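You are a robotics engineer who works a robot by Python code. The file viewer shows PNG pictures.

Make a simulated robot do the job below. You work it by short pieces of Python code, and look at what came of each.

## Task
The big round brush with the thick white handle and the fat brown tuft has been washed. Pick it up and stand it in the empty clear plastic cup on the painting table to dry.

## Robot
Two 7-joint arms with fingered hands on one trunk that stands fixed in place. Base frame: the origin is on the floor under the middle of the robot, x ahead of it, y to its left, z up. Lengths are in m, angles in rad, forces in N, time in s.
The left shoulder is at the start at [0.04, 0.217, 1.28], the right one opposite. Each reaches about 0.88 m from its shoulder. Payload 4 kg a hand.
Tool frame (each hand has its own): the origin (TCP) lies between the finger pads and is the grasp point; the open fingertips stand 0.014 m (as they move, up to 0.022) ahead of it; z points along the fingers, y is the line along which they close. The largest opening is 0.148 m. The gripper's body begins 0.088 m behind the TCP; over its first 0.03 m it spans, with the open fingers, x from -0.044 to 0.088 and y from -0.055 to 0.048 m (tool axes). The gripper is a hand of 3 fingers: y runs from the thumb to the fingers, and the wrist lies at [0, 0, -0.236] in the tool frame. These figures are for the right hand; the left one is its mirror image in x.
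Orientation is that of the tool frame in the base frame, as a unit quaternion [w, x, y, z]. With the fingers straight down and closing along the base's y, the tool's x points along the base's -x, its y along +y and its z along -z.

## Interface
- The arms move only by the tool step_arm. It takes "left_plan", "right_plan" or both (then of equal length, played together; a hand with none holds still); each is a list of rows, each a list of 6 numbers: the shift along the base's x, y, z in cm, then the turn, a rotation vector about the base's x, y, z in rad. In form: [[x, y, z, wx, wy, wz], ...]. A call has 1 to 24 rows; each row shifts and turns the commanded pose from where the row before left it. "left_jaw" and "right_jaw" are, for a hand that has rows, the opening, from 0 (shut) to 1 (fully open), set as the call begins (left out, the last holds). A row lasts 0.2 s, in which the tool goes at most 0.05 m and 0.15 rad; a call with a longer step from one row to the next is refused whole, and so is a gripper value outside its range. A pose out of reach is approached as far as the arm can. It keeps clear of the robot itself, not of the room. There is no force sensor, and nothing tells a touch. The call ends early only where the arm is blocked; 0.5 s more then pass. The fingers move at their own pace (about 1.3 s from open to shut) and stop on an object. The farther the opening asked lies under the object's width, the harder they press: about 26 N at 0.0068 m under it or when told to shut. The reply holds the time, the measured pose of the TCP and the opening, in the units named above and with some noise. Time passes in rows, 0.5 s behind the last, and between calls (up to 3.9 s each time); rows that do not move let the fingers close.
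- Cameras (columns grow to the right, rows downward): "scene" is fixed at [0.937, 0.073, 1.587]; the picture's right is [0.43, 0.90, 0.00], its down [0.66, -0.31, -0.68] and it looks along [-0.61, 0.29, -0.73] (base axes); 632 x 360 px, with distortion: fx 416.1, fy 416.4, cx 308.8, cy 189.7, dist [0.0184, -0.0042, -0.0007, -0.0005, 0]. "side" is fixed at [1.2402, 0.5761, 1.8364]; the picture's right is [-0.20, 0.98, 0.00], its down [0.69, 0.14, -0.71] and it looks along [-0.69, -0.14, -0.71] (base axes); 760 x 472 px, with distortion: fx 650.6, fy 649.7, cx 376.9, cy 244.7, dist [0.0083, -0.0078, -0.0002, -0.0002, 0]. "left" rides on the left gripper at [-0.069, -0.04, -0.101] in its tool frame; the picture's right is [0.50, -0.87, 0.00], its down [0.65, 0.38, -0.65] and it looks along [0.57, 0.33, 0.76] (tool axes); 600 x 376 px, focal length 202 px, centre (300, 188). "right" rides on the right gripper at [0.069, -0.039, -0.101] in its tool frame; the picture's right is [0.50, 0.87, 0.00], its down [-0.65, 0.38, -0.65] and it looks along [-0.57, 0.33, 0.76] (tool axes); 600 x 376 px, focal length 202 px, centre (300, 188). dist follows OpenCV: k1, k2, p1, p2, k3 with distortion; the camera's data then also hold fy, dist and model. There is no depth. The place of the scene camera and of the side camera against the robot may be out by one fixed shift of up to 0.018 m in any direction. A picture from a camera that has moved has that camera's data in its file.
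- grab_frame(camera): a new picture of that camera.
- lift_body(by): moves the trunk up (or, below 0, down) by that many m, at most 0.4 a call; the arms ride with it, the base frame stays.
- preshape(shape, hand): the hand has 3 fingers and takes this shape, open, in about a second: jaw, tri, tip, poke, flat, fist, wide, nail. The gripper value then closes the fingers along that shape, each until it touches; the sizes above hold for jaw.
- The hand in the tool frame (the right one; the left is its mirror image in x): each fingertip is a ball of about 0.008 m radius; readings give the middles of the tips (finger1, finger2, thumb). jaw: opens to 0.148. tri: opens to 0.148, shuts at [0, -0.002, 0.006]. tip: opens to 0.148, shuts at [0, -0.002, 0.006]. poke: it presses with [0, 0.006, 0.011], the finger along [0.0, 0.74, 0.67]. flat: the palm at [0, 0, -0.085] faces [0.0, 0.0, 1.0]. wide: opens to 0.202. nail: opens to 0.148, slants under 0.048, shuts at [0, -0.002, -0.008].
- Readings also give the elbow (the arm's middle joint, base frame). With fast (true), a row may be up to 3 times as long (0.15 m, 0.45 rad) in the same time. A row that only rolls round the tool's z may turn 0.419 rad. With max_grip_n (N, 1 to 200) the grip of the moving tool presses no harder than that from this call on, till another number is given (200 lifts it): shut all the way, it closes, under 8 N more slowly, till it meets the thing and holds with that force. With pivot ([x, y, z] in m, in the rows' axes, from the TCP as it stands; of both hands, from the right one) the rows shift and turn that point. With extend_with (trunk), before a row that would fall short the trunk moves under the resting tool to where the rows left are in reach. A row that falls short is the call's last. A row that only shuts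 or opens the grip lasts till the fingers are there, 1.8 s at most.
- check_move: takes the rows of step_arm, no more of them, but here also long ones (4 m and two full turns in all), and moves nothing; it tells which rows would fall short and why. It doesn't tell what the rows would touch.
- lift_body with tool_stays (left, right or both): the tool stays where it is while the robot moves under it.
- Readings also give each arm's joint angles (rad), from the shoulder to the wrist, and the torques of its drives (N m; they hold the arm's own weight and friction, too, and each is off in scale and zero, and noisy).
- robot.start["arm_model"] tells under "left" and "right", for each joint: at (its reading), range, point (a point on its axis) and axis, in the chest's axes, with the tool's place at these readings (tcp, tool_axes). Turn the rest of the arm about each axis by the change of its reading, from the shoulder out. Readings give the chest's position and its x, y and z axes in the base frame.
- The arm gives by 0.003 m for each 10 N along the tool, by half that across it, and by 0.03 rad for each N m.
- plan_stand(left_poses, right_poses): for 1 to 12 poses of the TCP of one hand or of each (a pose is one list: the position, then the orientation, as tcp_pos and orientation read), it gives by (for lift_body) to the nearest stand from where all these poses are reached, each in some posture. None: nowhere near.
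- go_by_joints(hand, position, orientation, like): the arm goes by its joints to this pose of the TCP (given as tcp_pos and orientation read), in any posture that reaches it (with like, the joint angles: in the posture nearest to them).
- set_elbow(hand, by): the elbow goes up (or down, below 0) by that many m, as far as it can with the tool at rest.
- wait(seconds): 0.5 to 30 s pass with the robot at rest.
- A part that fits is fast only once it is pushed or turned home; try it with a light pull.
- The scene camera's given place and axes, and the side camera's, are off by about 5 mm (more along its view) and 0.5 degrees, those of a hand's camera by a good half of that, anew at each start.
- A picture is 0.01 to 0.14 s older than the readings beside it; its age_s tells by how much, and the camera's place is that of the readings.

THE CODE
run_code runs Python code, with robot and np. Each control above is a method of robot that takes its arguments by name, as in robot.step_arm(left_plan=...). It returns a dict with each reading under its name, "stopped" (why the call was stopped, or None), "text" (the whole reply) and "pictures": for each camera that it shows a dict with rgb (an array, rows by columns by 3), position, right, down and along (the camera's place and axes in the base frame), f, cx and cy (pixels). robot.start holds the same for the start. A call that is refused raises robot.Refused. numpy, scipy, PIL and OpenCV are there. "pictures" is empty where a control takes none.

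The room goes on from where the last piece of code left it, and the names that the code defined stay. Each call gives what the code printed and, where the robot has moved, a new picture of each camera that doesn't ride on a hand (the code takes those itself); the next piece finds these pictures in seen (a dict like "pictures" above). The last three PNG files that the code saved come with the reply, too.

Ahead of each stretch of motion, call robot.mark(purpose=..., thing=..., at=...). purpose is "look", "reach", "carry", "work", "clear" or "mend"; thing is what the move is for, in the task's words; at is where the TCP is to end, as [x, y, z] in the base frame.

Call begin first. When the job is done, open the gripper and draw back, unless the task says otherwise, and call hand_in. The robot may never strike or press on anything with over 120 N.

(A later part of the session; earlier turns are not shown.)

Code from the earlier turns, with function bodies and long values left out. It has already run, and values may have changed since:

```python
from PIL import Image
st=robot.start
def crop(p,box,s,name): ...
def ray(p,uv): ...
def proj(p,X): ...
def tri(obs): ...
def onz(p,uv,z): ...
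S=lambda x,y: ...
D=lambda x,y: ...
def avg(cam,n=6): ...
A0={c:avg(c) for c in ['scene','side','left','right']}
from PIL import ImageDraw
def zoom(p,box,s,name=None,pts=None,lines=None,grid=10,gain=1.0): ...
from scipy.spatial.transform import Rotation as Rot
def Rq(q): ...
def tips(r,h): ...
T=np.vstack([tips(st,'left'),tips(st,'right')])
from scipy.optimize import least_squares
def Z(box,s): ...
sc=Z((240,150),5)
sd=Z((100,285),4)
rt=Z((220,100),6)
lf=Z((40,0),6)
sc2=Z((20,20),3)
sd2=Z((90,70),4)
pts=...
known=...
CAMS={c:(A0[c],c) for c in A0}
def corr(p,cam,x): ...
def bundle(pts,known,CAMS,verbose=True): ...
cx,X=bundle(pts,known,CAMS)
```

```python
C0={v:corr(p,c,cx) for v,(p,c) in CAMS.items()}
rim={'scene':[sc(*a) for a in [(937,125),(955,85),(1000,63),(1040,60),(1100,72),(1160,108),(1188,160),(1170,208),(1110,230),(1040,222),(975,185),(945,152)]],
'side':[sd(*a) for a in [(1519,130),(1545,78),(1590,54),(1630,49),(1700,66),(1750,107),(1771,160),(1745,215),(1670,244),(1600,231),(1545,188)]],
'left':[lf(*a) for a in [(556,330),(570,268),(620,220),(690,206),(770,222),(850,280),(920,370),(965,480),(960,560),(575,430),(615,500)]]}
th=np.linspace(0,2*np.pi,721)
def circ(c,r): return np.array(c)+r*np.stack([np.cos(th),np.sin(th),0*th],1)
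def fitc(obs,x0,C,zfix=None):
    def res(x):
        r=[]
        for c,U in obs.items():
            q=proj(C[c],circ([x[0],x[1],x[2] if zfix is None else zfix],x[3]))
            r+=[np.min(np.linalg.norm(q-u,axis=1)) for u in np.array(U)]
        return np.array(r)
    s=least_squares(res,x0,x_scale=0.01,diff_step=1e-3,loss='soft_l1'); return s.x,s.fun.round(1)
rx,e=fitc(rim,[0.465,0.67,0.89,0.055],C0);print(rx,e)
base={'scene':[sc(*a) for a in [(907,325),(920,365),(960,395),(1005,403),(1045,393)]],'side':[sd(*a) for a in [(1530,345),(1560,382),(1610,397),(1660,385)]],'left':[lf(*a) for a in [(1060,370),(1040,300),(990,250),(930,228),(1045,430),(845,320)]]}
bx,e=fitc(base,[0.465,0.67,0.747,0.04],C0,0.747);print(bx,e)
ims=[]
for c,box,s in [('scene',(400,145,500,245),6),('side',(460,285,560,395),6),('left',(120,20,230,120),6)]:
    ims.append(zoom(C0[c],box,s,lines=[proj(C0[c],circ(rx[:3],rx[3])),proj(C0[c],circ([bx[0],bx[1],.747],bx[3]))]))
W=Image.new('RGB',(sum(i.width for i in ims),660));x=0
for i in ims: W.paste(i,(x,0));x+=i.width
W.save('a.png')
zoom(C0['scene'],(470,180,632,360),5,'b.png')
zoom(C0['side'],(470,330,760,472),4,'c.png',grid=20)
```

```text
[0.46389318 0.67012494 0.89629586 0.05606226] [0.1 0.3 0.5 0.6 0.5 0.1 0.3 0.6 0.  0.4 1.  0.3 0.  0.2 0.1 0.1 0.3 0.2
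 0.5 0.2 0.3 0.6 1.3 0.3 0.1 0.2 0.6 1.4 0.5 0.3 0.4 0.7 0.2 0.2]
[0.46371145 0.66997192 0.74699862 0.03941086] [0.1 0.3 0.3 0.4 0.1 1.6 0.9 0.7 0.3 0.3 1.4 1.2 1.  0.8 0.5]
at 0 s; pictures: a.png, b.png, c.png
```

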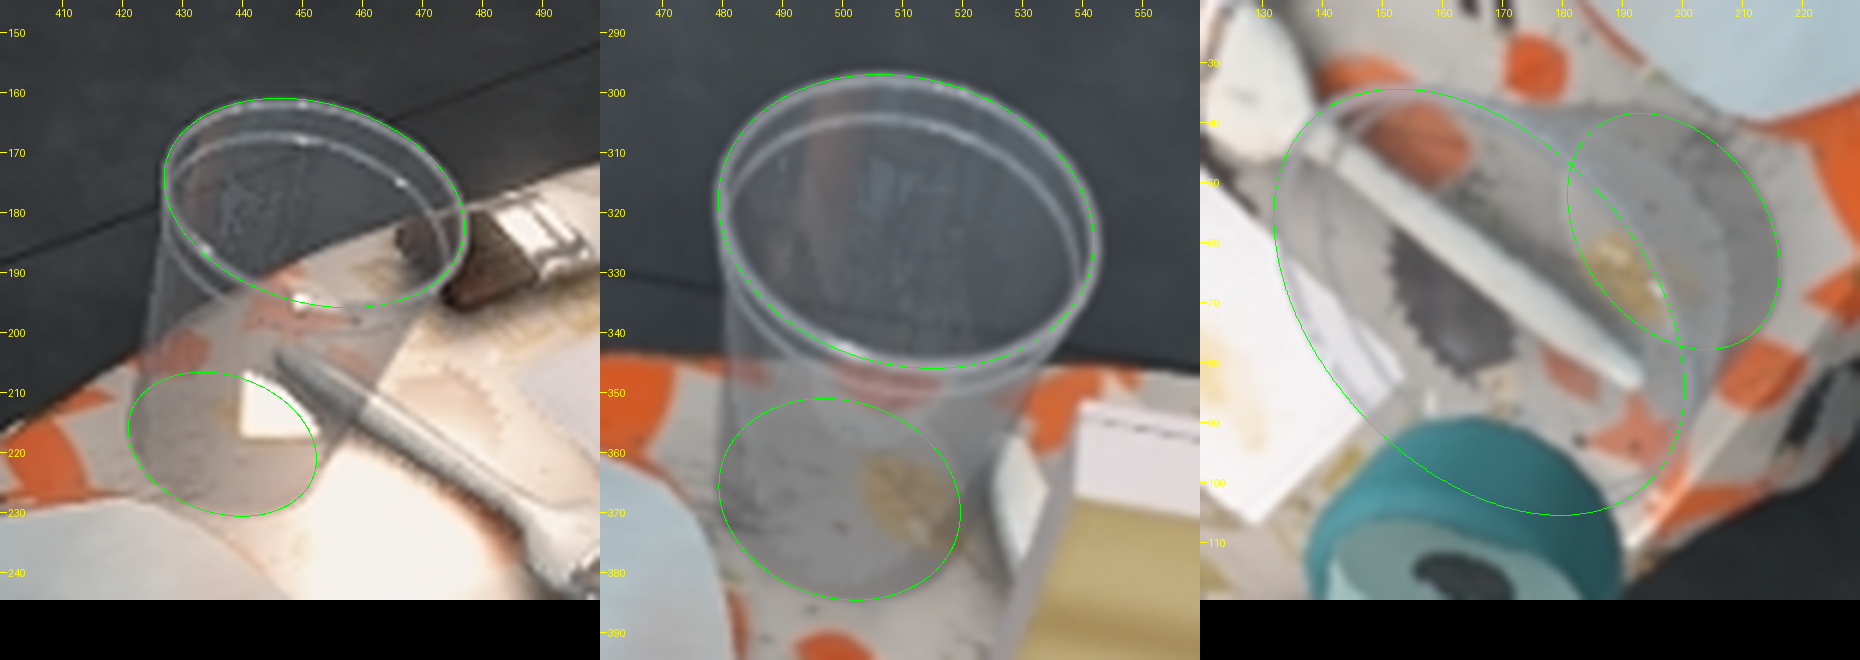

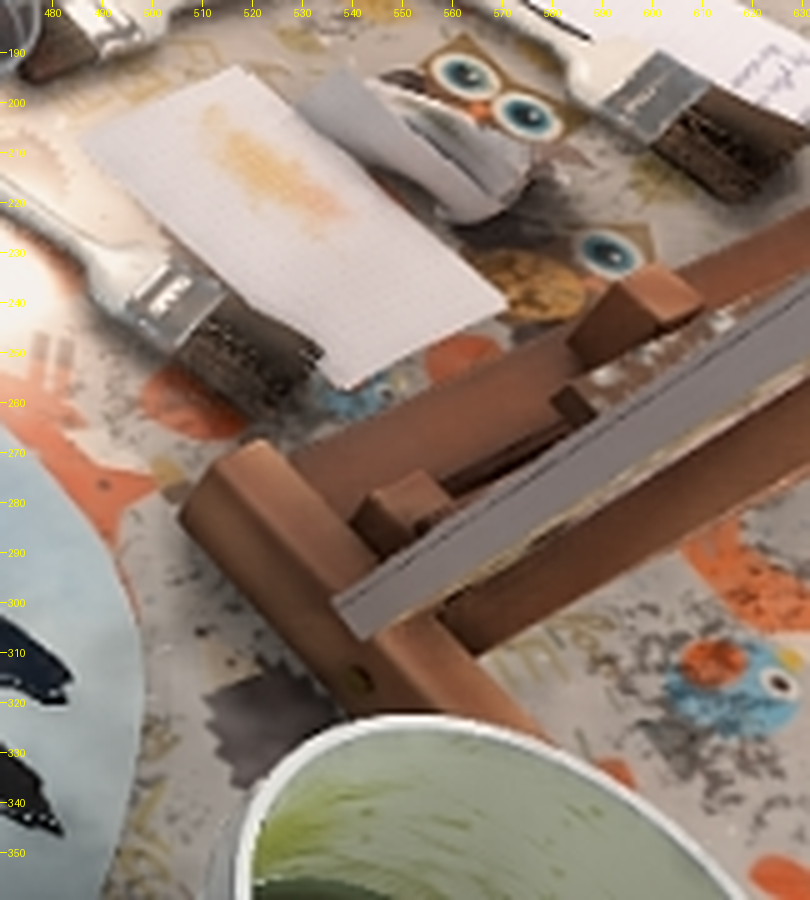

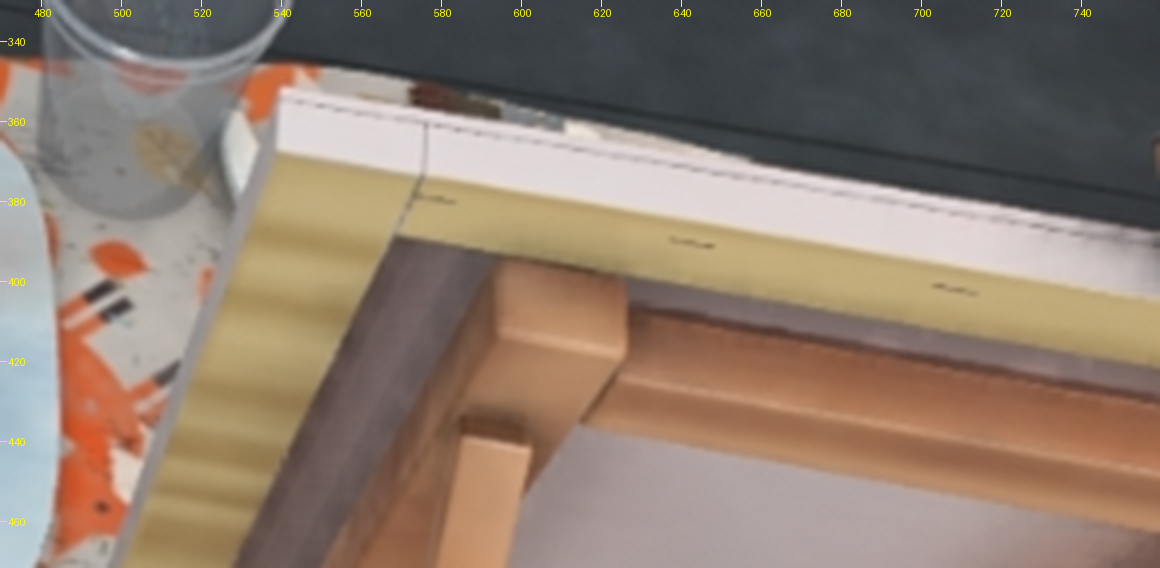

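```python
print('easel foot',onz(C0['scene'],(506,283),.747),'canvas low corner',onz(C0['scene'],(536,300),.85),onz(C0['scene'],(536,300),.9))
print('bucket',tri([(C0['scene'],(555,323)),(C0['right'],(358,271))]))
from scipy.spatial.transform import Slerp
def pose(r,h='left'): return np.array(r[h+'_tcp_pos'],float),Rq(r[h+'_orientation'])
def wq(R): q=R.as_quat(); return [float(q[3]),float(q[0]),float(q[1]),float(q[2])]
def rows_from(poses):
    out=[]
    for (p0,R0),(p1,R1) in zip(poses[:-1],poses[1:]):
        out.append([float(v) for v in np.r_[(p1-p0)*100,(R1*R0.inv()).as_rotvec()]])
    return out
def ease(n,a=0.25,b=0.25):
    t=(np.arange(n)+.5)/n; v=np.minimum(1,np.minimum(t/a if a else 1,(1-t)/b if b else 1)); v=0.15+0.85*v
    return np.r_[0,np.cumsum(v)/v.sum()]
def bez(P,t):
    P=[np.array(p,float) for p in P]
    while len(P)>1: P=[(1-t)*a+t*b for a,b in zip(P[:-1],P[1:])]
    return P[0]
def lim(rows):
    a=np.array(rows); return np.linalg.norm(a[:,:3],axis=1).max().round(2),np.linalg.norm(a[:,3:],axis=1).max().round(3)
def Rxz(x,z):
    z=np.array(z,float);z/=np.linalg.norm(z);x=np.array(x,float);x=x-z*(x@z);x/=np.linalg.norm(x)
    return Rot.from_matrix(np.array([x,np.cross(z,x),z]).T)
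p0,R0=pose(st)
dB=X['hend']-X['ft']; dB/=np.linalg.norm(dB); print(dB)
Rg=Rxz([0.08,1,0],[0,0,-1])
G=X['hend']-dB*0.176
pg=G+Rg.apply([0,0.007,0]); pg[2]=0.777; print(pg)
pre=pg+[0,0,0.07]
for psi in [-30,0,20,45]:
    a=np.radians(psi);pi_=np.radians(22)
    Rp=Rxz([0,0,-1],[np.cos(a)*np.cos(pi_),np.sin(a)*np.cos(pi_),-np.sin(pi_)])
    pp=np.array([.464+.04*np.cos(a),.67+.04*np.sin(a),.92])
    Rv=Rxz([0,0,-1],[np.cos(a),np.sin(a),-0.15])
    rows=rows_from([(p0,R0),(pre,Rg),(pg,Rg),(pg+[0,0,.12],Rg),(np.array([.47,.67,1.11]),Rv),(pp,Rp)])
    print(psi,robot.check_move(left_plan=rows)['text'])
```

```text
easel foot [0.68258356 0.69722467 0.747     ] canvas low corner [0.76544434 0.64716805 0.85      ] [0.77663661 0.60859659 0.9       ]
bucket (array([0.83586135, 0.56721191, 0.90476818]), [0.029, 0.029])
[ 0.07414545  0.99582092 -0.05332122]
[0.57090349 0.22524522 0.777     ]
-30 left hand would fall short: row 5 (row 5: the arm is stretched; short by 0.063 m and 0.07 rad; the last pose is in reach with the trunk moved by -0.05 m; with extend_with the robot looks for a place from which the rows are in reach)
left fingertips at the last pose, as now bent (base frame): [[0.545, 0.668, 0.985], [0.499, 0.695, 0.853], [0.461, 0.575, 0.919]]
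0 every row is in reach
left fingertips at the last pose, as now bent (base frame): [[0.535, 0.71, 0.985], [0.481, 0.71, 0.853], [0.508, 0.587, 0.919]]
20 every row is in reach
left fingertips at the last pose, as now bent (base frame): [[0.516, 0.732, 0.985], [0.466, 0.714, 0.853], [0.533, 0.607, 0.919]]
45 left hand would fall short: row 5 (row 5: joint 3, 5 at its end (1 is at the shoulder); short by 0.013 m and 0.017 rad; another posture of the arm reaches the last pose; with extend_with the robot looks for a place from which the rows are in reach)
left fingertips at the last pose, as now bent (base frame): [[0.484, 0.749, 0.985], [0.447, 0.711, 0.853], [0.553, 0.643, 0.919]]
at 0 s; pictures: scene, side
```

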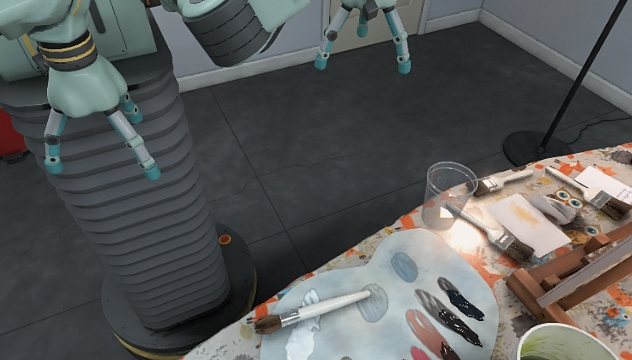

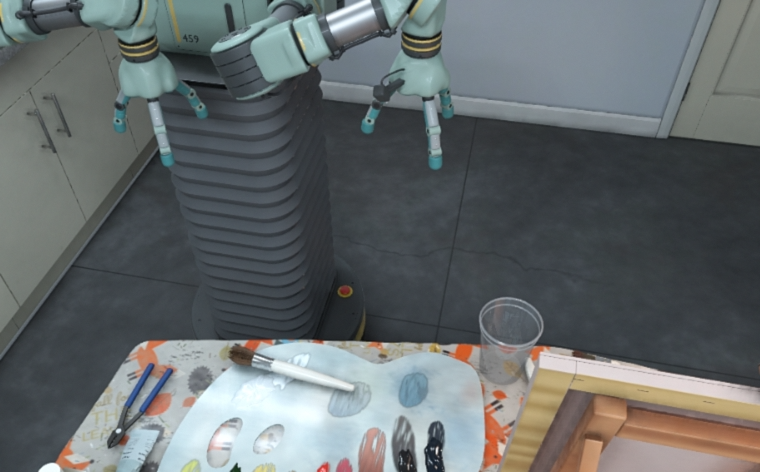

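```python
sl=Slerp([0,1],Rot.concatenate([R0,Rg]))
ts=ease(16)
poses=[(bez([p0,[0.50,0.30,1.10],pre+[0,0,0.10],pre],t),sl(t)) for t in ts]
rows=rows_from(poses); print(lim(rows))
chk=robot.check_move(left_plan=rows)['text']; print(chk)
if 'every row is in reach' in chk:
    robot.mark(purpose='reach',thing='big round brush',at=pg.tolist())
    r=robot.step_arm(left_plan=rows,left_jaw=0.68); print(r['text'])
    cmd=(pre.copy(),Rg)
    A1={c:avg(c,4) for c in ['left','scene','side']}
    L1=corr(A1['left'],'left',cx)
    zoom(L1,(0,0,600,376),3,'a.png',pts=proj(L1,[X[k] for k in ['hend','fh','ft','tip','hedge','gleaf','hole','brown']]),grid=20)
```

```text
(np.float64(4.99), np.float64(0.131))
left hand would fall short: row 10, 11, 12, 13, 14, 15, 16 (row 10: the arm would meet the other arm; short by 0.035 m and 0.14 rad; another posture of the arm reaches the last pose; with extend_with the robot looks for a place from which the rows are in reach)
left fingertips at the last pose, as now bent (base frame): [[0.604, 0.15, 0.843], [0.616, 0.291, 0.843], [0.487, 0.23, 0.842]]
at 0 s; pictures: scene, side
```

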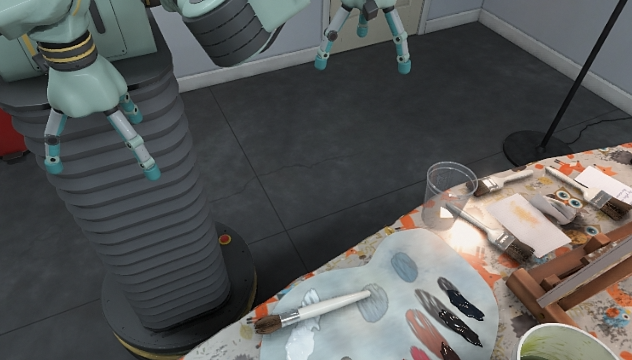

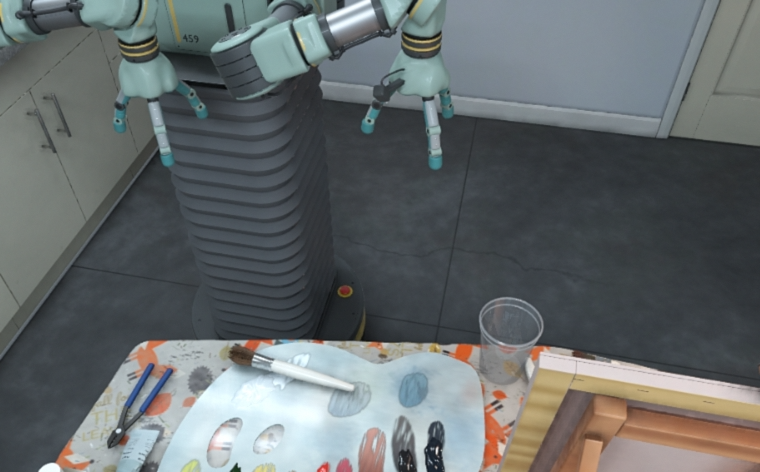

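```python
for name,ctrl in [('straight',[p0,pre]),('a',[p0,[0.47,0.38,1.03],pre+[0,0.02,0.06],pre]),('b',[p0,[0.50,0.44,1.05],pre+[0,0.05,0.07],pre]),('c',[p0,[0.45,0.36,1.05],pre+[-0.02,0.02,0.07],pre])]:
    poses=[(bez(ctrl,t),sl(t)) for t in ease(16)]+[(pg,Rg)]
    rows=rows_from(poses); print(name,lim(rows[:-1]),robot.check_move(left_plan=rows)['text'].split('\n')[0])
print(robot.check_move(left_plan=rows).keys())
```

```text
straight (np.float64(3.84), np.float64(0.131)) every row is in reach
a (np.float64(5.01), np.float64(0.131)) every row is in reach
b (np.float64(4.73), np.float64(0.131)) every row is in reach
c (np.float64(4.8), np.float64(0.131)) left hand would fall short: row 10, 11, 12, 13, 14, 15, 16, 17 (row 10: the arm would meet the other arm; short by 0.012 m and 0.052 rad; another posture of the arm reaches the last pose; with extend_with the robot looks for a place from which the rows are in reach)
dict_keys(['stopped', 'text', 'left hand would fall short', 'left fingertips at the last pose, as now bent (base frame)', 'pictures'])
at 0 s; pictures: scene, side
```

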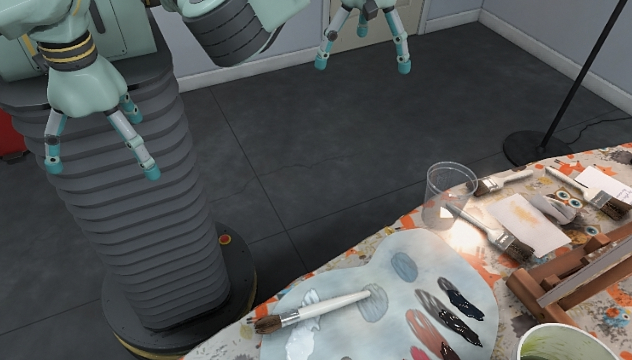

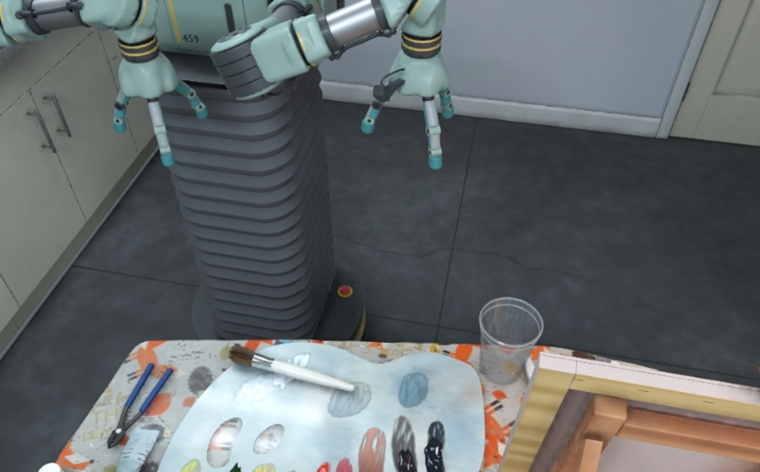

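```python
ctrl=[p0,[0.50,0.44,1.05],pre+[0,0.05,0.07],pre]
rows=rows_from([(bez(ctrl,t),sl(t)) for t in ease(16)])
robot.mark(purpose='reach',thing='big round brush',at=pg.tolist())
r=robot.step_arm(left_plan=rows,left_jaw=0.68); print(r['text'])
cmd=(pre.copy(),Rg)
A1={c:avg(c,4) for c in ['left','scene','side']}
L1=corr(A1['left'],'left',cx)
zoom(L1,(0,0,600,376),3,'a.png',pts=proj(L1,[X[k] for k in ['hend','fh','ft','tip','hedge','gleaf','hole','brown']]),grid=20)
```

```text
time: 4.5
left_tcp_pos: [0.5694, 0.2236, 0.8494]
left_orientation: [0.001, 0.734, 0.679, -0.001]
left_finger_gap: 0.0997
left_shape: jaw
left_fingertips: [[-0.0501, 0.0296, 0.0055], [0.0502, 0.0287, 0.0073], [0.0006, -0.0583, 0.0059]]
left_joint angles: [0.768, -0.286, 0.548, 1.257, 1.724, 2.292, 1.815]
left_joint torques: [14.61, -2.76, -4.07, 6.74, -0.08, 0.0, -0.19]
left_elbow: [0.3031, 0.1301, 1.0426]
right_tcp_pos: [0.3819, 0.0183, 1.1639]
right_orientation: [0.0, 0.0, 1.0, -0.002]
right_finger_gap: 0.1478
right_shape: jaw
right_fingertips: [[0.0713, 0.0414, 0.006], [-0.0707, 0.0404, 0.006], [0.0007, -0.082, 0.006]]
right_joint angles: [1.745, 0.187, -1.363, 1.904, -2.084, 2.161, 2.574]
right_joint torques: [21.65, 1.03, 9.18, -2.1, 0.01, 0.03, -0.07]
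right_elbow: [0.4006, -0.2545, 1.3502]
left joints allow a turn about the tool's z of: [5.585, -0.524]
trunk travel left (down, up): [-0.45, 0.056]
chest position: [0.0051, -0.0009, 1.2786]
chest axes: [[1.0, 0.0, -0.0048], [0.0, 1.0, -0.0001], [0.0048, 0.0001, 1.0]]
at 5 s; pictures: scene, side, a.png
```

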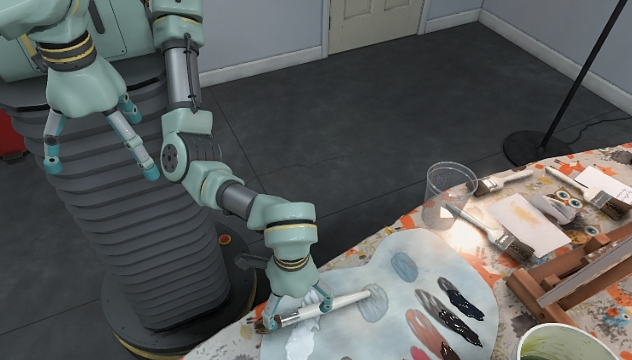

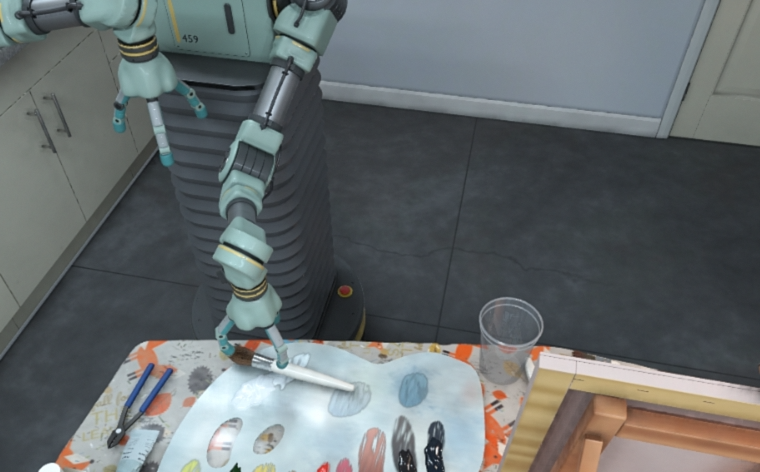

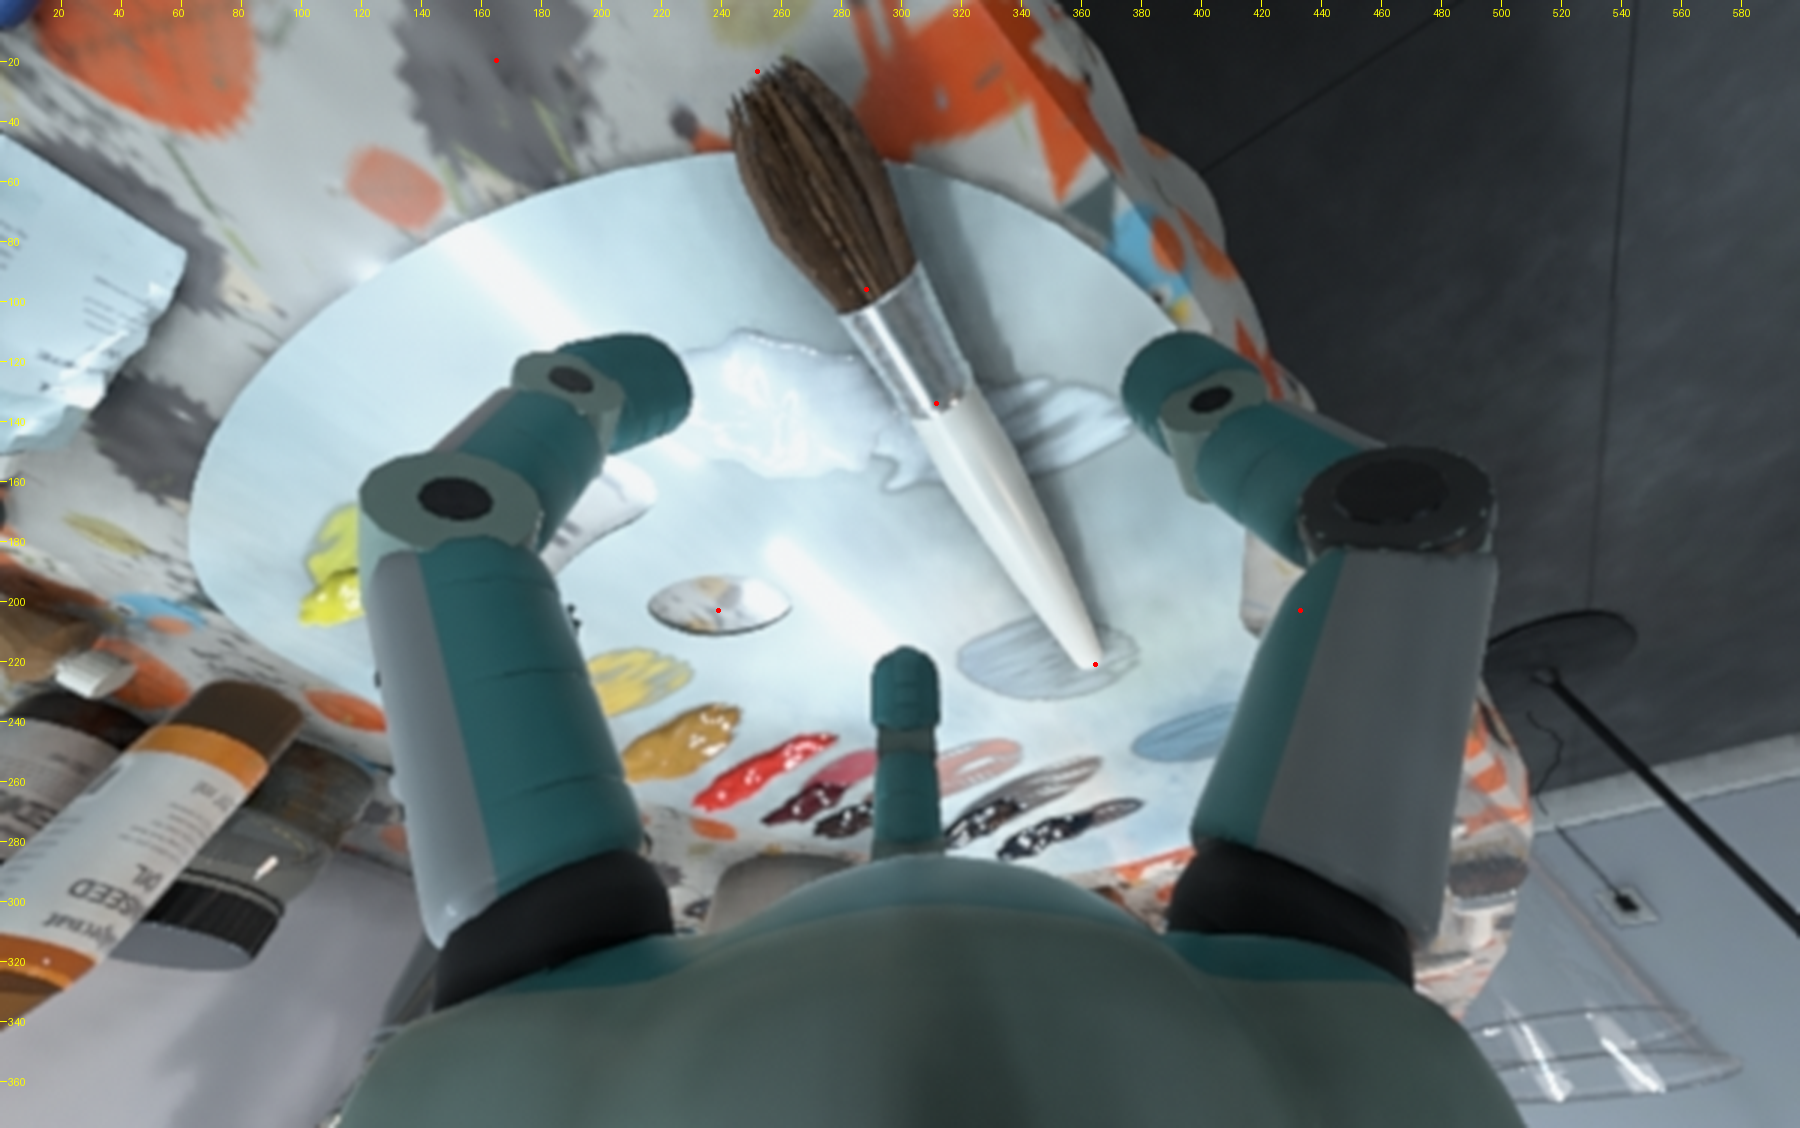

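```python
l1=Z((0,0),3)
CAMS['l1']=(A1['left'],'left')
pts['hend']['l1']=l1(1090,662); pts['fh']['l1']=l1(941,402); pts['ft']['l1']=l1(880,288); pts['tip']['l1']=l1(765,82)
pts['hole']['l1']=l1(720,604); pts['pink']['l1']=l1(394,188); pts['gray']['l1']=l1(1048,657); pts['navy']['l1']=l1(1142,803)
pts['spot']={'scene':sc(88,983),'l1':l1(683,122),'right':rt(484,324)}
pts['teal']={'scene':sc(203,734),'side':sd(712,230),'l1':l1(1093,213),'right':rt(725,265)}
p1,R1=pose(r); T1=tips(r,'left')
cx,X=bundle(pts,known,CAMS)
C={v:corr(p,c,cx) for v,(p,c) in CAMS.items()}
for n,(a,b) in {'ft':((838,315),(920,262)),'fh':((912,420),(972,385))}.items():
    o,v1=ray(C['l1'],l1(*a));o,v2=ray(C['l1'],l1(*b)); print(n,'diam',np.arccos(v1@v2)*np.linalg.norm(X[n]-o))
print(fitc(rim,rx,C)[0])
print(proj(C['l1'],T1)*3)
zoom(corr(A1['scene'],'scene',cx),(220,230,400,350),6,'b.png',pts=proj(C['scene'],T1))
zoom(corr(A1['side'],'side',cx),(190,270,370,400),6,'c.png',pts=proj(C['side'],T1))
```

```text
brown [0.4843 0.4374 0.7469] {'scene': [0.1, 0.1], 'side': [-0.2, 0.1], 'right': [0.3, -0.0]}
blue [0.5513 0.5117 0.7495] {'scene': [0.2, -0.1], 'side': [-0.1, -0.0], 'right': [-0.1, -0.2]}
hend [0.5776 0.4012 0.7599] {'scene': [-0.3, -0.3], 'side': [-0.2, 0.9], 'right': [-0.5, 0.3], 'l1': [0.5, 0.1]}
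fh [0.5633 0.2376 0.7692] {'scene': [-0.1, 0.0], 'side': [1.2, -0.5], 'right': [-0.9, -0.4], 'l1': [-0.3, 0.1]}
ft [0.5592 0.1977 0.7682] {'scene': [-0.1, -0.3], 'side': [2.5, -0.4], 'right': [-0.8, -0.7], 'l1': [-0.5, 0.1]}
tip [0.5532 0.1446 0.7726] {'scene': [0.2, 0.5], 'side': [0.1, -0.3], 'right': [0.9, 0.1], 'l1': [-0.1, -0.1]}
foot [0.448 0.561 0.747] {'scene': [-0.0, 0.1], 'side': [-0.2, -0.0], 'left': [-0.2, 0.2]}
yleaf [0.4461 0.5369 0.749 ] {'scene': [-0.1, 0.1], 'side': [-0.3, 0.4], 'left': [0.1, 0.2], 'right': [0.6, 0.4]}
navy [0.6096 0.5668 0.7529] {'scene': [0.2, 0.4], 'side': [-0.1, -0.1], 'right': [0.1, -0.2], 'l1': [0.2, 0.1]}
estop [-0.0736  0.2025  0.261 ] {'scene': [0.3, 0.0], 'side': [-0.8, -0.0], 'left': [-0.4, 0.6]}
hedge [0.6114 0.1014 0.7461] {'side': [-0.0, 0.0], 'right': [0.1, -0.0]}
pl1 [ 0.6013 -0.0039  0.7527] {'side': [0.1, -0.0], 'right': [-0.2, 0.0]}
pl2 [0.6051 0.0368 0.7524] {'side': [-0.0, 0.0], 'right': [0.0, -0.0]}
piv [0.7508 0.0046 0.7582] {'side': [0.0, 0.0], 'right': [-0.0, 0.0]}
oleaf [0.5262 0.6739 0.7467] {'side': [-0.2, 0.1], 'left': [-0.2, 0.2]}
foot2 [0.5436 0.669  0.7446] {'side': [0.6, -0.2], 'left': [0.4, -0.5]}
foot3 [0.5517 0.6776 0.7445] {'side': [0.5, -0.2], 'left': [0.3, -0.5]}
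flatend [0.436  0.7217 0.7485] {'scene': [-0.1, 0.0], 'left': [-0.1, 0.0]}
gray [0.5973 0.3965 0.7503] {'scene': [-0.0, -0.4], 'side': [-0.1, 0.2], 'right': [0.0, -0.2], 'l1': [-0.1, 0.0]}
gleaf [0.5419 0.1259 0.7491] {'scene': [-0.1, 0.0], 'right': [0.1, 0.0]}
foot4 [0.5198 0.1401 0.749 ] {'scene': [-0.1, 0.1], 'right': [0.2, 0.1]}
paper1 [0.4816 0.9255 0.7424] {'scene': [-0.1, 0.1], 'left': [-0.1, 0.1]}
paper2 [0.66   0.9265 0.7462] {'scene': [-0.1, 0.1], 'left': [-0.1, 0.1]}
eye1 [0.5391 1.0317 0.7442] {'scene': [0.3, -0.3], 'left': [0.3, -0.4]}
eye2 [0.5742 1.0391 0.744 ] {'scene': [-0.1, 0.1], 'left': [-0.1, 0.1]}
hole [0.7069 0.2733 0.7506] {'side': [-0.3, 0.1], 'right': [0.1, -0.4], 'l1': [0.1, 0.2]}
pink [0.6628 0.0995 0.7476] {'side': [-0.6, -0.2], 'right': [-0.1, 0.1], 'l1': [0.2, 0.0]}
spot [0.5814 0.1368 0.7488] {'scene': [0.0, 0.1], 'l1': [0.1, -0.0], 'right': [-0.1, 0.2]}
teal [0.4976 0.2219 0.7469] {'scene': [0.1, -0.3], 'side': [-0.2, 0.6], 'l1': [0.1, -0.2], 'right': [0.3, 0.6]}
scene [-1.   0.1]
scene [-0.1 -0.4]
scene [ 1.4 -0.5]
scene [-1.2  0.3]
scene [-0.6 -0. ]
scene [1.2 0.2]
side [-1.1 -0.7]
side [-0.7 -0.4]
side [1.  0.3]
side [-0.7 -0. ]
side [-0.  -0.2]
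side [ 0.6 -0. ]
[-0.007   0.009  -0.0036]
[[-0.0007  0.0003  0.0008 -0.0012  0.0051 -0.0044]
 [ 0.0017 -0.0001  0.0002 -0.0052 -0.0027 -0.0013]
 [ 0.0002 -0.0003 -0.0039 -0.0048  0.0021  0.0038]
 [ 0.0004  0.0001 -0.0008  0.0004  0.0021  0.0011]]
ft diam 0.027761030166331642
fh diam 0.022307869384761772
[0.46430022 0.6707064  0.89619371 0.05622238]
[[ 638.75313228  401.79672573]
 [ 902.01715624  674.3540637 ]
 [1160.69051182  397.28465056]]
at 5 s; pictures: b.png, c.png
```

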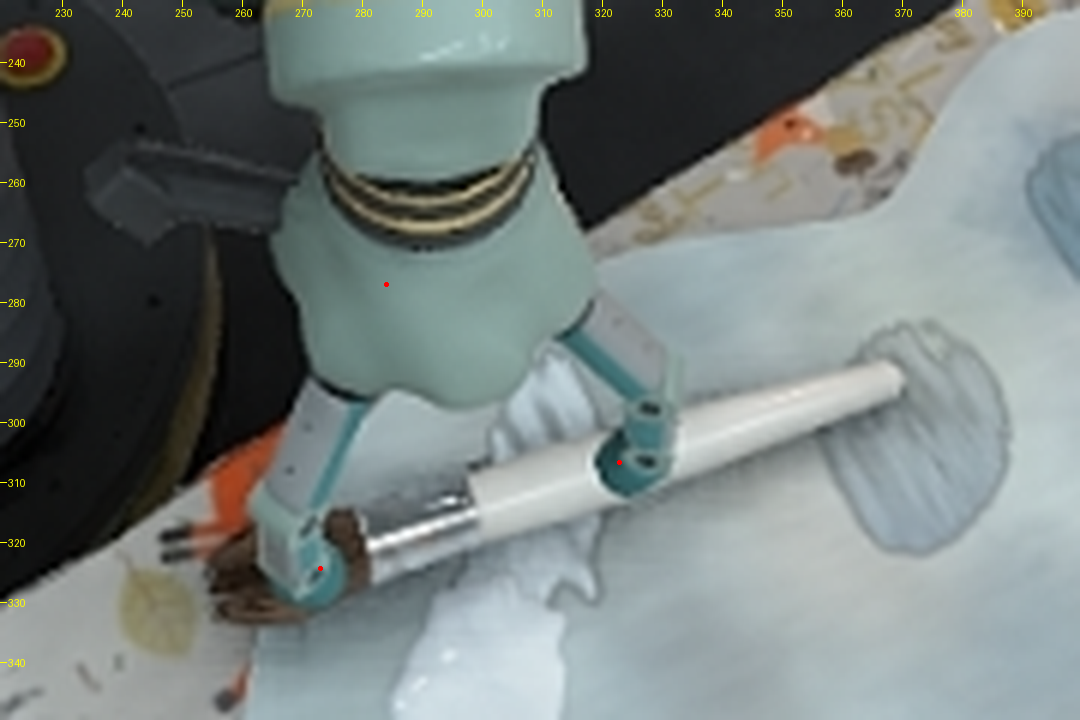

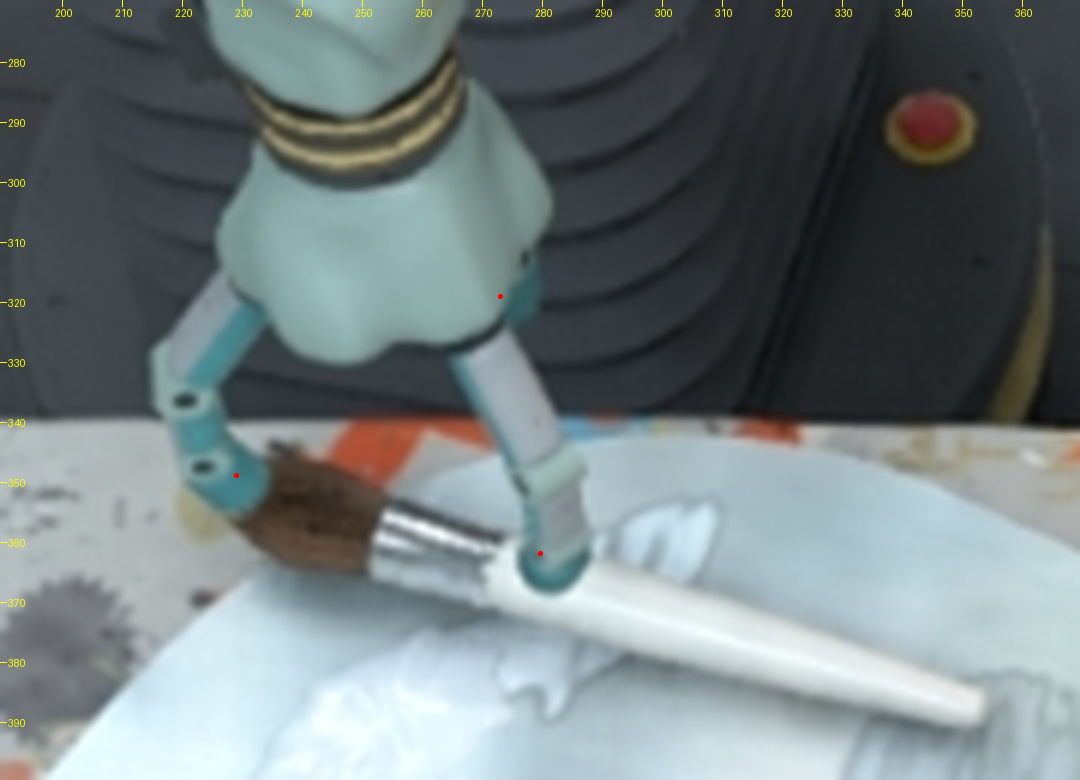

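```python
pg=np.array([0.5690,0.2285,0.7725]); Rg2=Rxz([0.088,1,0],[0,0,-1])
sl=Slerp([0,1],Rot.concatenate([R1,Rg2]))
rows=rows_from([(p1+(pg-p1)*t,sl(t)) for t in ease(6,0.2,0.5)])
robot.mark(purpose='reach',thing='big round brush',at=pg.tolist())
r=robot.step_arm(left_plan=rows); print(r['left_tcp_pos'],r['left_orientation'],r['stopped'])
e=pg-np.array(r['left_tcp_pos']); print(e)
if r['stopped'] is None and np.linalg.norm(e)<0.004:
    r=robot.step_arm(left_plan=[[0]*6],left_jaw=0,max_grip_n=10); print(r['text'])
A2={c:avg(c,4) for c in ['left','scene','side']}
C2={c:corr(A2[c],c,cx) for c in A2}
T2=tips(r,'left')
zoom(C2['left'],(0,0,600,376),3,'a.png',pts=proj(C2['left'],T2),grid=20)
zoom(C2['scene'],(220,240,400,360),6,'b.png',pts=proj(C2['scene'],T2))
zoom(C2['side'],(190,280,370,410),6,'c.png',pts=proj(C2['side'],T2))
```

```text
[0.5684, 0.2297, 0.7721] [0.001, 0.737, 0.676, 0.0] None
[ 0.0006 -0.0012  0.0004]
time: 9.4
left_tcp_pos: [0.5683, 0.2292, 0.772]
left_orientation: [0.001, 0.737, 0.676, 0.0]
left_finger_gap: 0.0264
left_shape: jaw
left_fingertips: [[-0.0162, 0.0105, 0.0073], [0.0149, 0.0096, 0.0076], [0.0008, -0.0277, 0.0065]]
left_joint angles: [0.733, -0.244, 0.607, 1.042, 1.958, 1.937, 2.061]
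left_joint torques: [14.36, -1.97, -3.09, 6.42, -0.03, -0.03, -0.17]
left_elbow: [0.2961, 0.1431, 1.0311]
right_tcp_pos: [0.382, 0.0184, 1.1639]
right_orientation: [0.0, 0.0, 1.0, -0.002]
right_finger_gap: 0.1478
right_shape: jaw
right_fingertips: [[0.0713, 0.0414, 0.006], [-0.0707, 0.0404, 0.006], [0.0007, -0.082, 0.006]]
right_joint angles: [1.744, 0.187, -1.363, 1.904, -2.084, 2.161, 2.574]
right_joint torques: [22.02, 1.18, 9.12, -1.64, 0.02, 0.09, -0.08]
right_elbow: [0.4006, -0.2545, 1.3502]
left joints allow a turn about the tool's z of: [5.585, -0.873]
trunk travel left (down, up): [-0.45, 0.056]
chest position: [0.0051, -0.0007, 1.2786]
chest axes: [[1.0, 0.0, -0.0048], [0.0, 1.0, -0.0002], [0.0048, 0.0002, 1.0]]
at 9 s; pictures: scene, side, a.png, b.png, c.png
```

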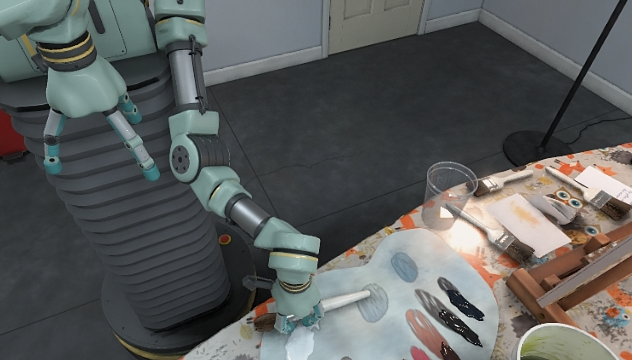

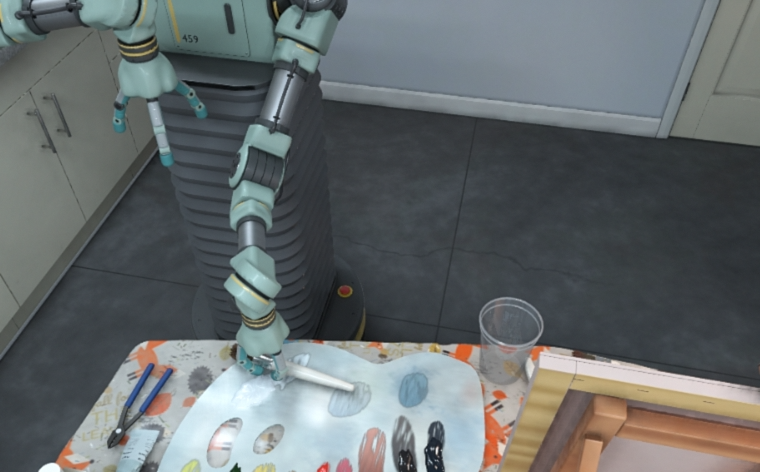

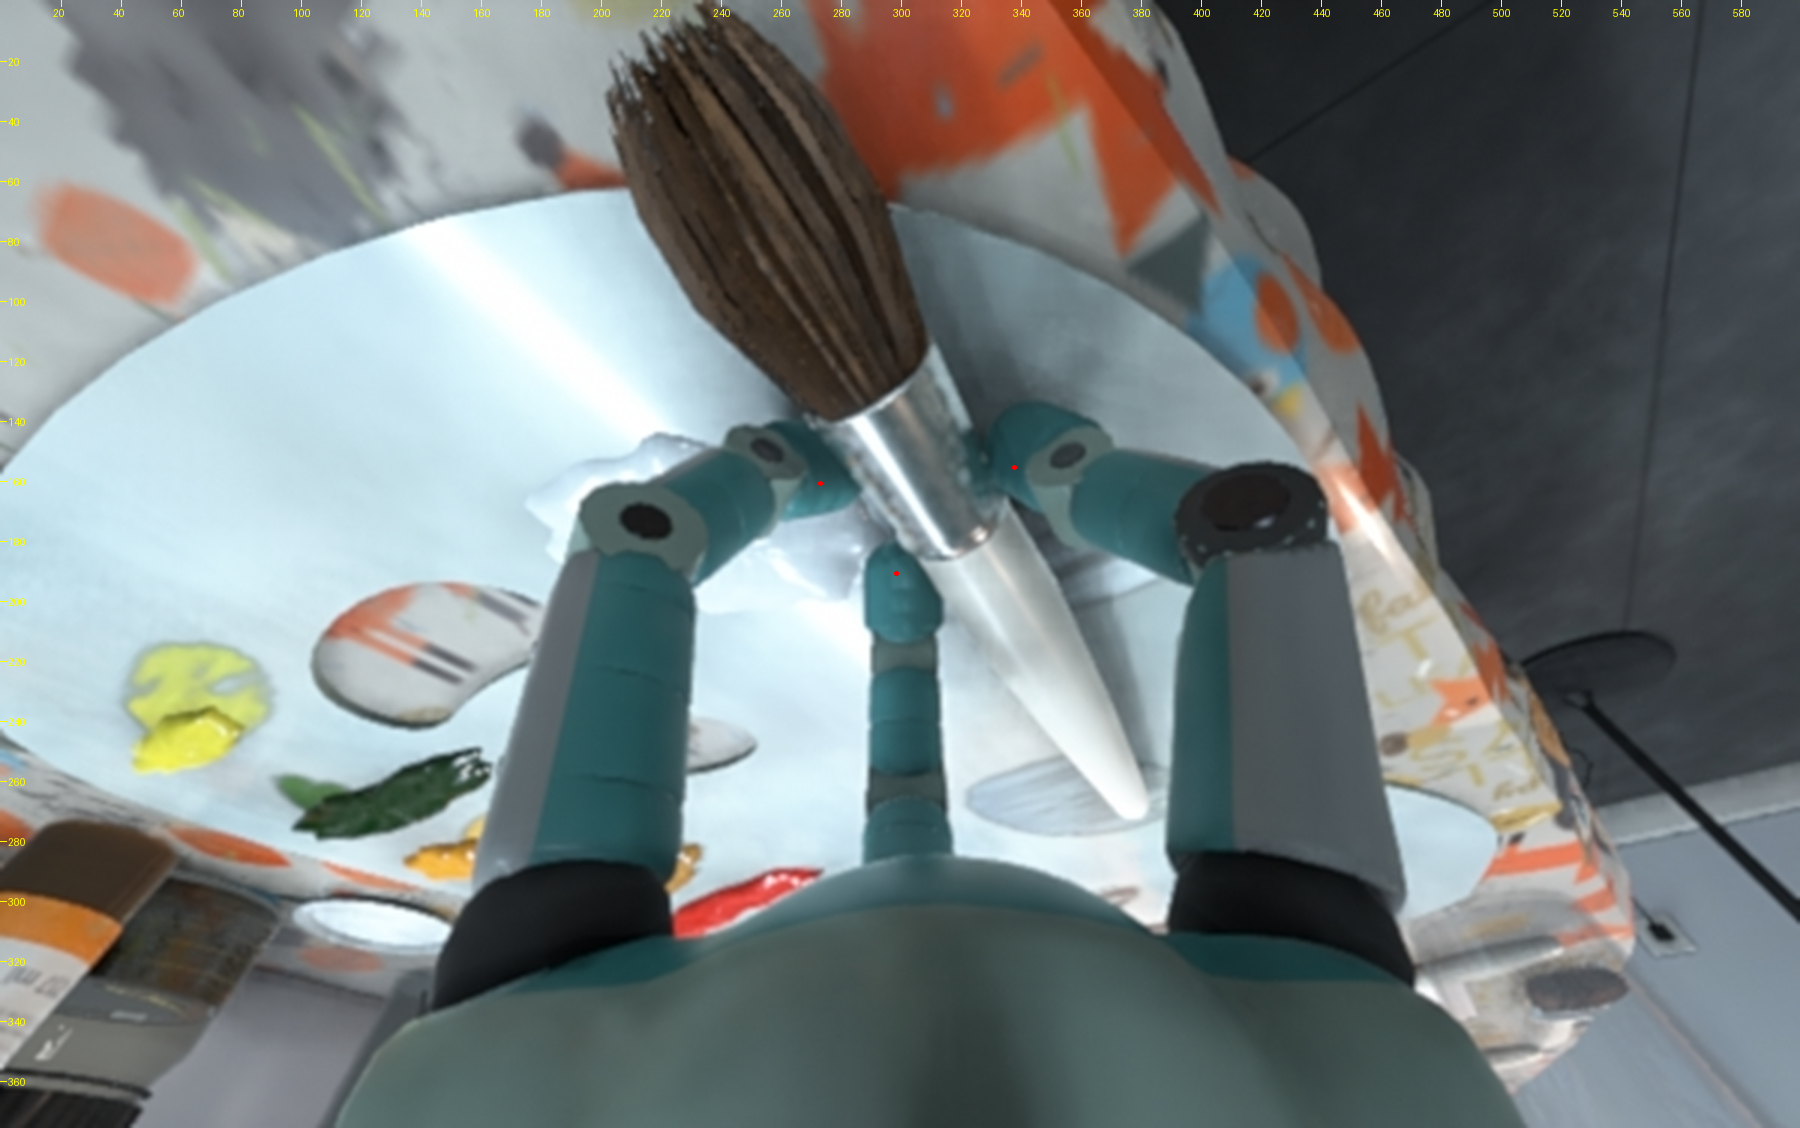

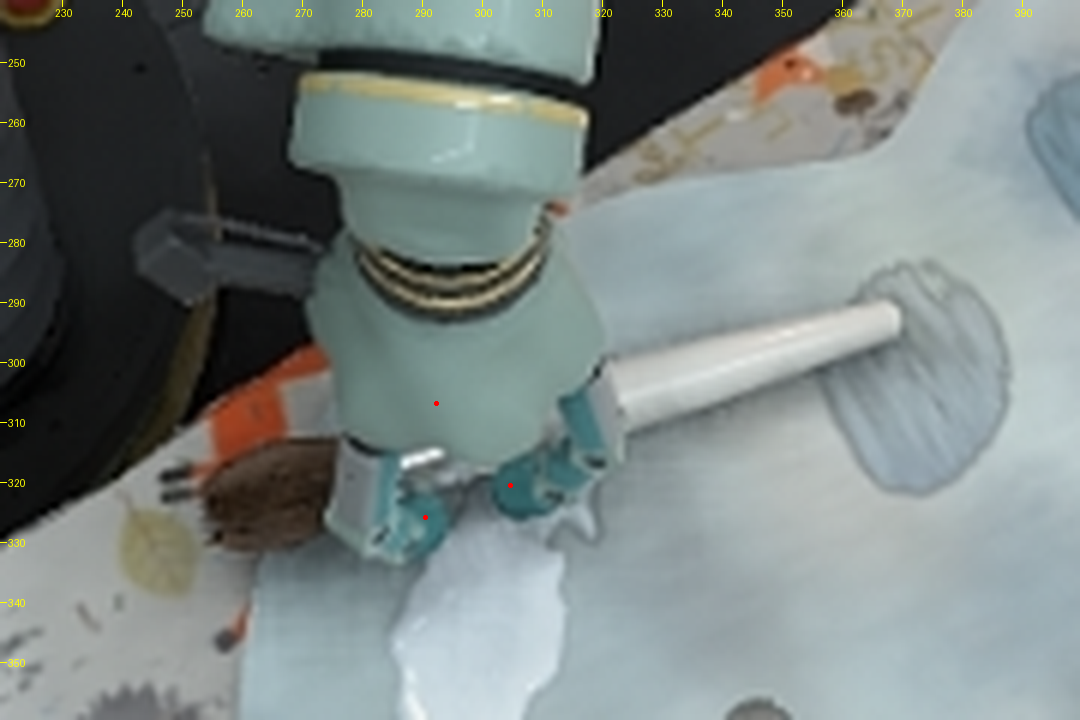

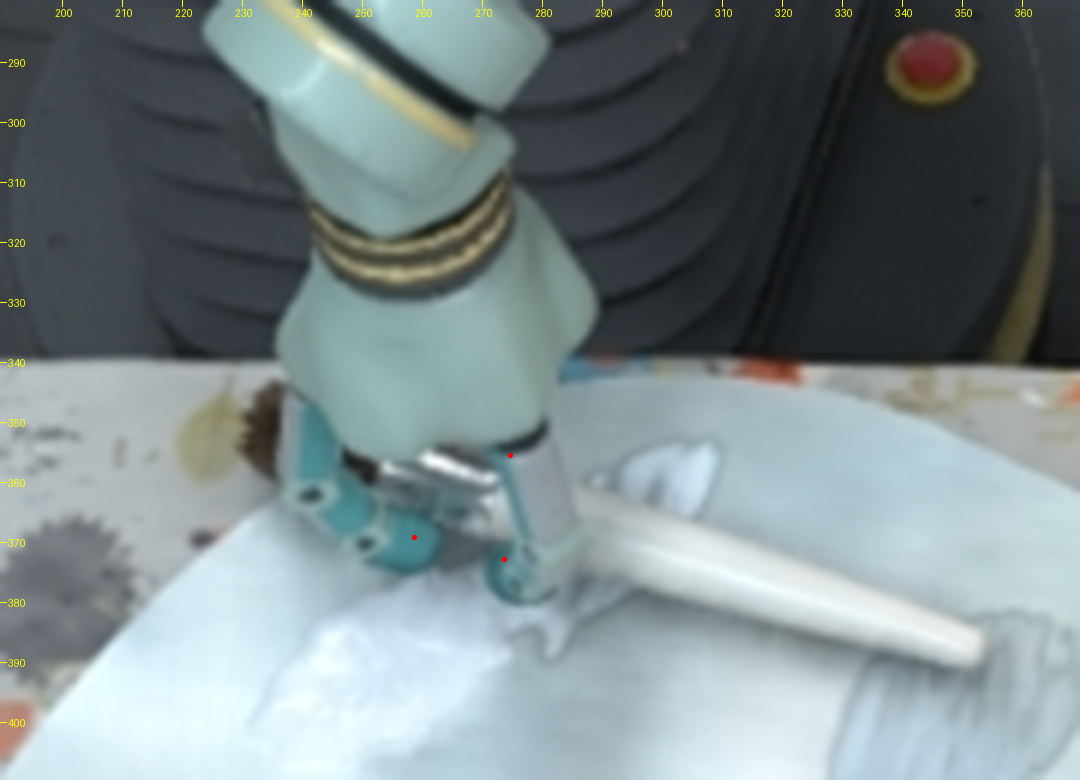

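```python
p2,R2=pose(r)
tool=lambda Xw,p=p2,R=R2: R.inv().apply(Xw-p)
def onplane_tool(cam,uv,n,d,p,R):
    o,v=ray(cam,uv); o=R.inv().apply(o-p); v=R.inv().apply(v); n=np.array(n,float)
    return o+v*(d-o@n)/(v@n)
n1=np.array([-0.5,-0.866,0]); rad1=np.array([-0.866,0.5,0])
for nm,uv in [('pip',(646,521)),('dip',(766,451)),('base',(560,890))]:
    q=onplane_tool(C2['left'],l1(*uv),n1,0.009,p2,R2); print('f1',nm,q.round(4),'r',(q@rad1).round(4))
for nm,uv in [('pip',(1248,497)),('dip',(1067,456)),('base',(1290,890))]:
    q=onplane_tool(C2['left'],l1(*uv),[-1,0,0],0.009,p2,R2); print('thumb',nm,q.round(4))
for nm,uv in [('pip',(456,498)),('dip',(571,379))]:
    q=onplane_tool(C['l1'],l1(*uv),n1,0.009,p1,R1); print('f1 at .68',nm,q.round(4),'r',(q@rad1).round(4))
s3=Z((220,240),6); d3=Z((190,280),6)
for nm,obs in {'hend':[(C2['left'],l1(1134,808)),(C2['scene'],s3(899,316)),(C2['side'],d3(983,648))],
 'tip':[(C2['left'],l1(665,48)),(C2['scene'],s3(206,507)),(C2['side'],d3(245,428))],
 'f1pip':[(C2['left'],l1(646,521)),(C2['side'],d3(311,495))],'f1dip':[(C2['left'],l1(766,451)),(C2['side'],d3(366,543))]}.items():
    Xw,e=tri(obs); print(nm,Xw.round(4),e,tool(Xw).round(4))
```

```text
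f1 pip [-0.0444  0.0153 -0.0355] r 0.0461
f1 dip [-0.0335  0.0089 -0.0058] r 0.0334
f1 base [-0.0381  0.0116 -0.0827] r 0.0387
thumb pip [-0.009  -0.0575 -0.0386]
thumb dip [-0.009  -0.0386 -0.0124]
thumb base [-0.009  -0.0419 -0.0837]
f1 at .68 pip [-0.0619  0.0254 -0.0444] r 0.0663
f1 at .68 dip [-0.0618  0.0253 -0.0112] r 0.0662
hend [0.5771 0.4007 0.7595] [0.0004, 0.0009, 0.0005] [ 0.1717 -0.006   0.0123]
tip [0.5474 0.1448 0.769 ] [0.0005, 0.003, 0.0029] [-0.0859 -0.0135  0.0031]
f1pip [0.5887 0.1865 0.7973] [0.0005, 0.0005] [-0.0408  0.0241 -0.0252]
f1dip [0.582  0.1984 0.7648] [0.0012, 0.0012] [-0.0295  0.0163  0.0073]
at 9 s; pictures: none, as the robot has not moved
```

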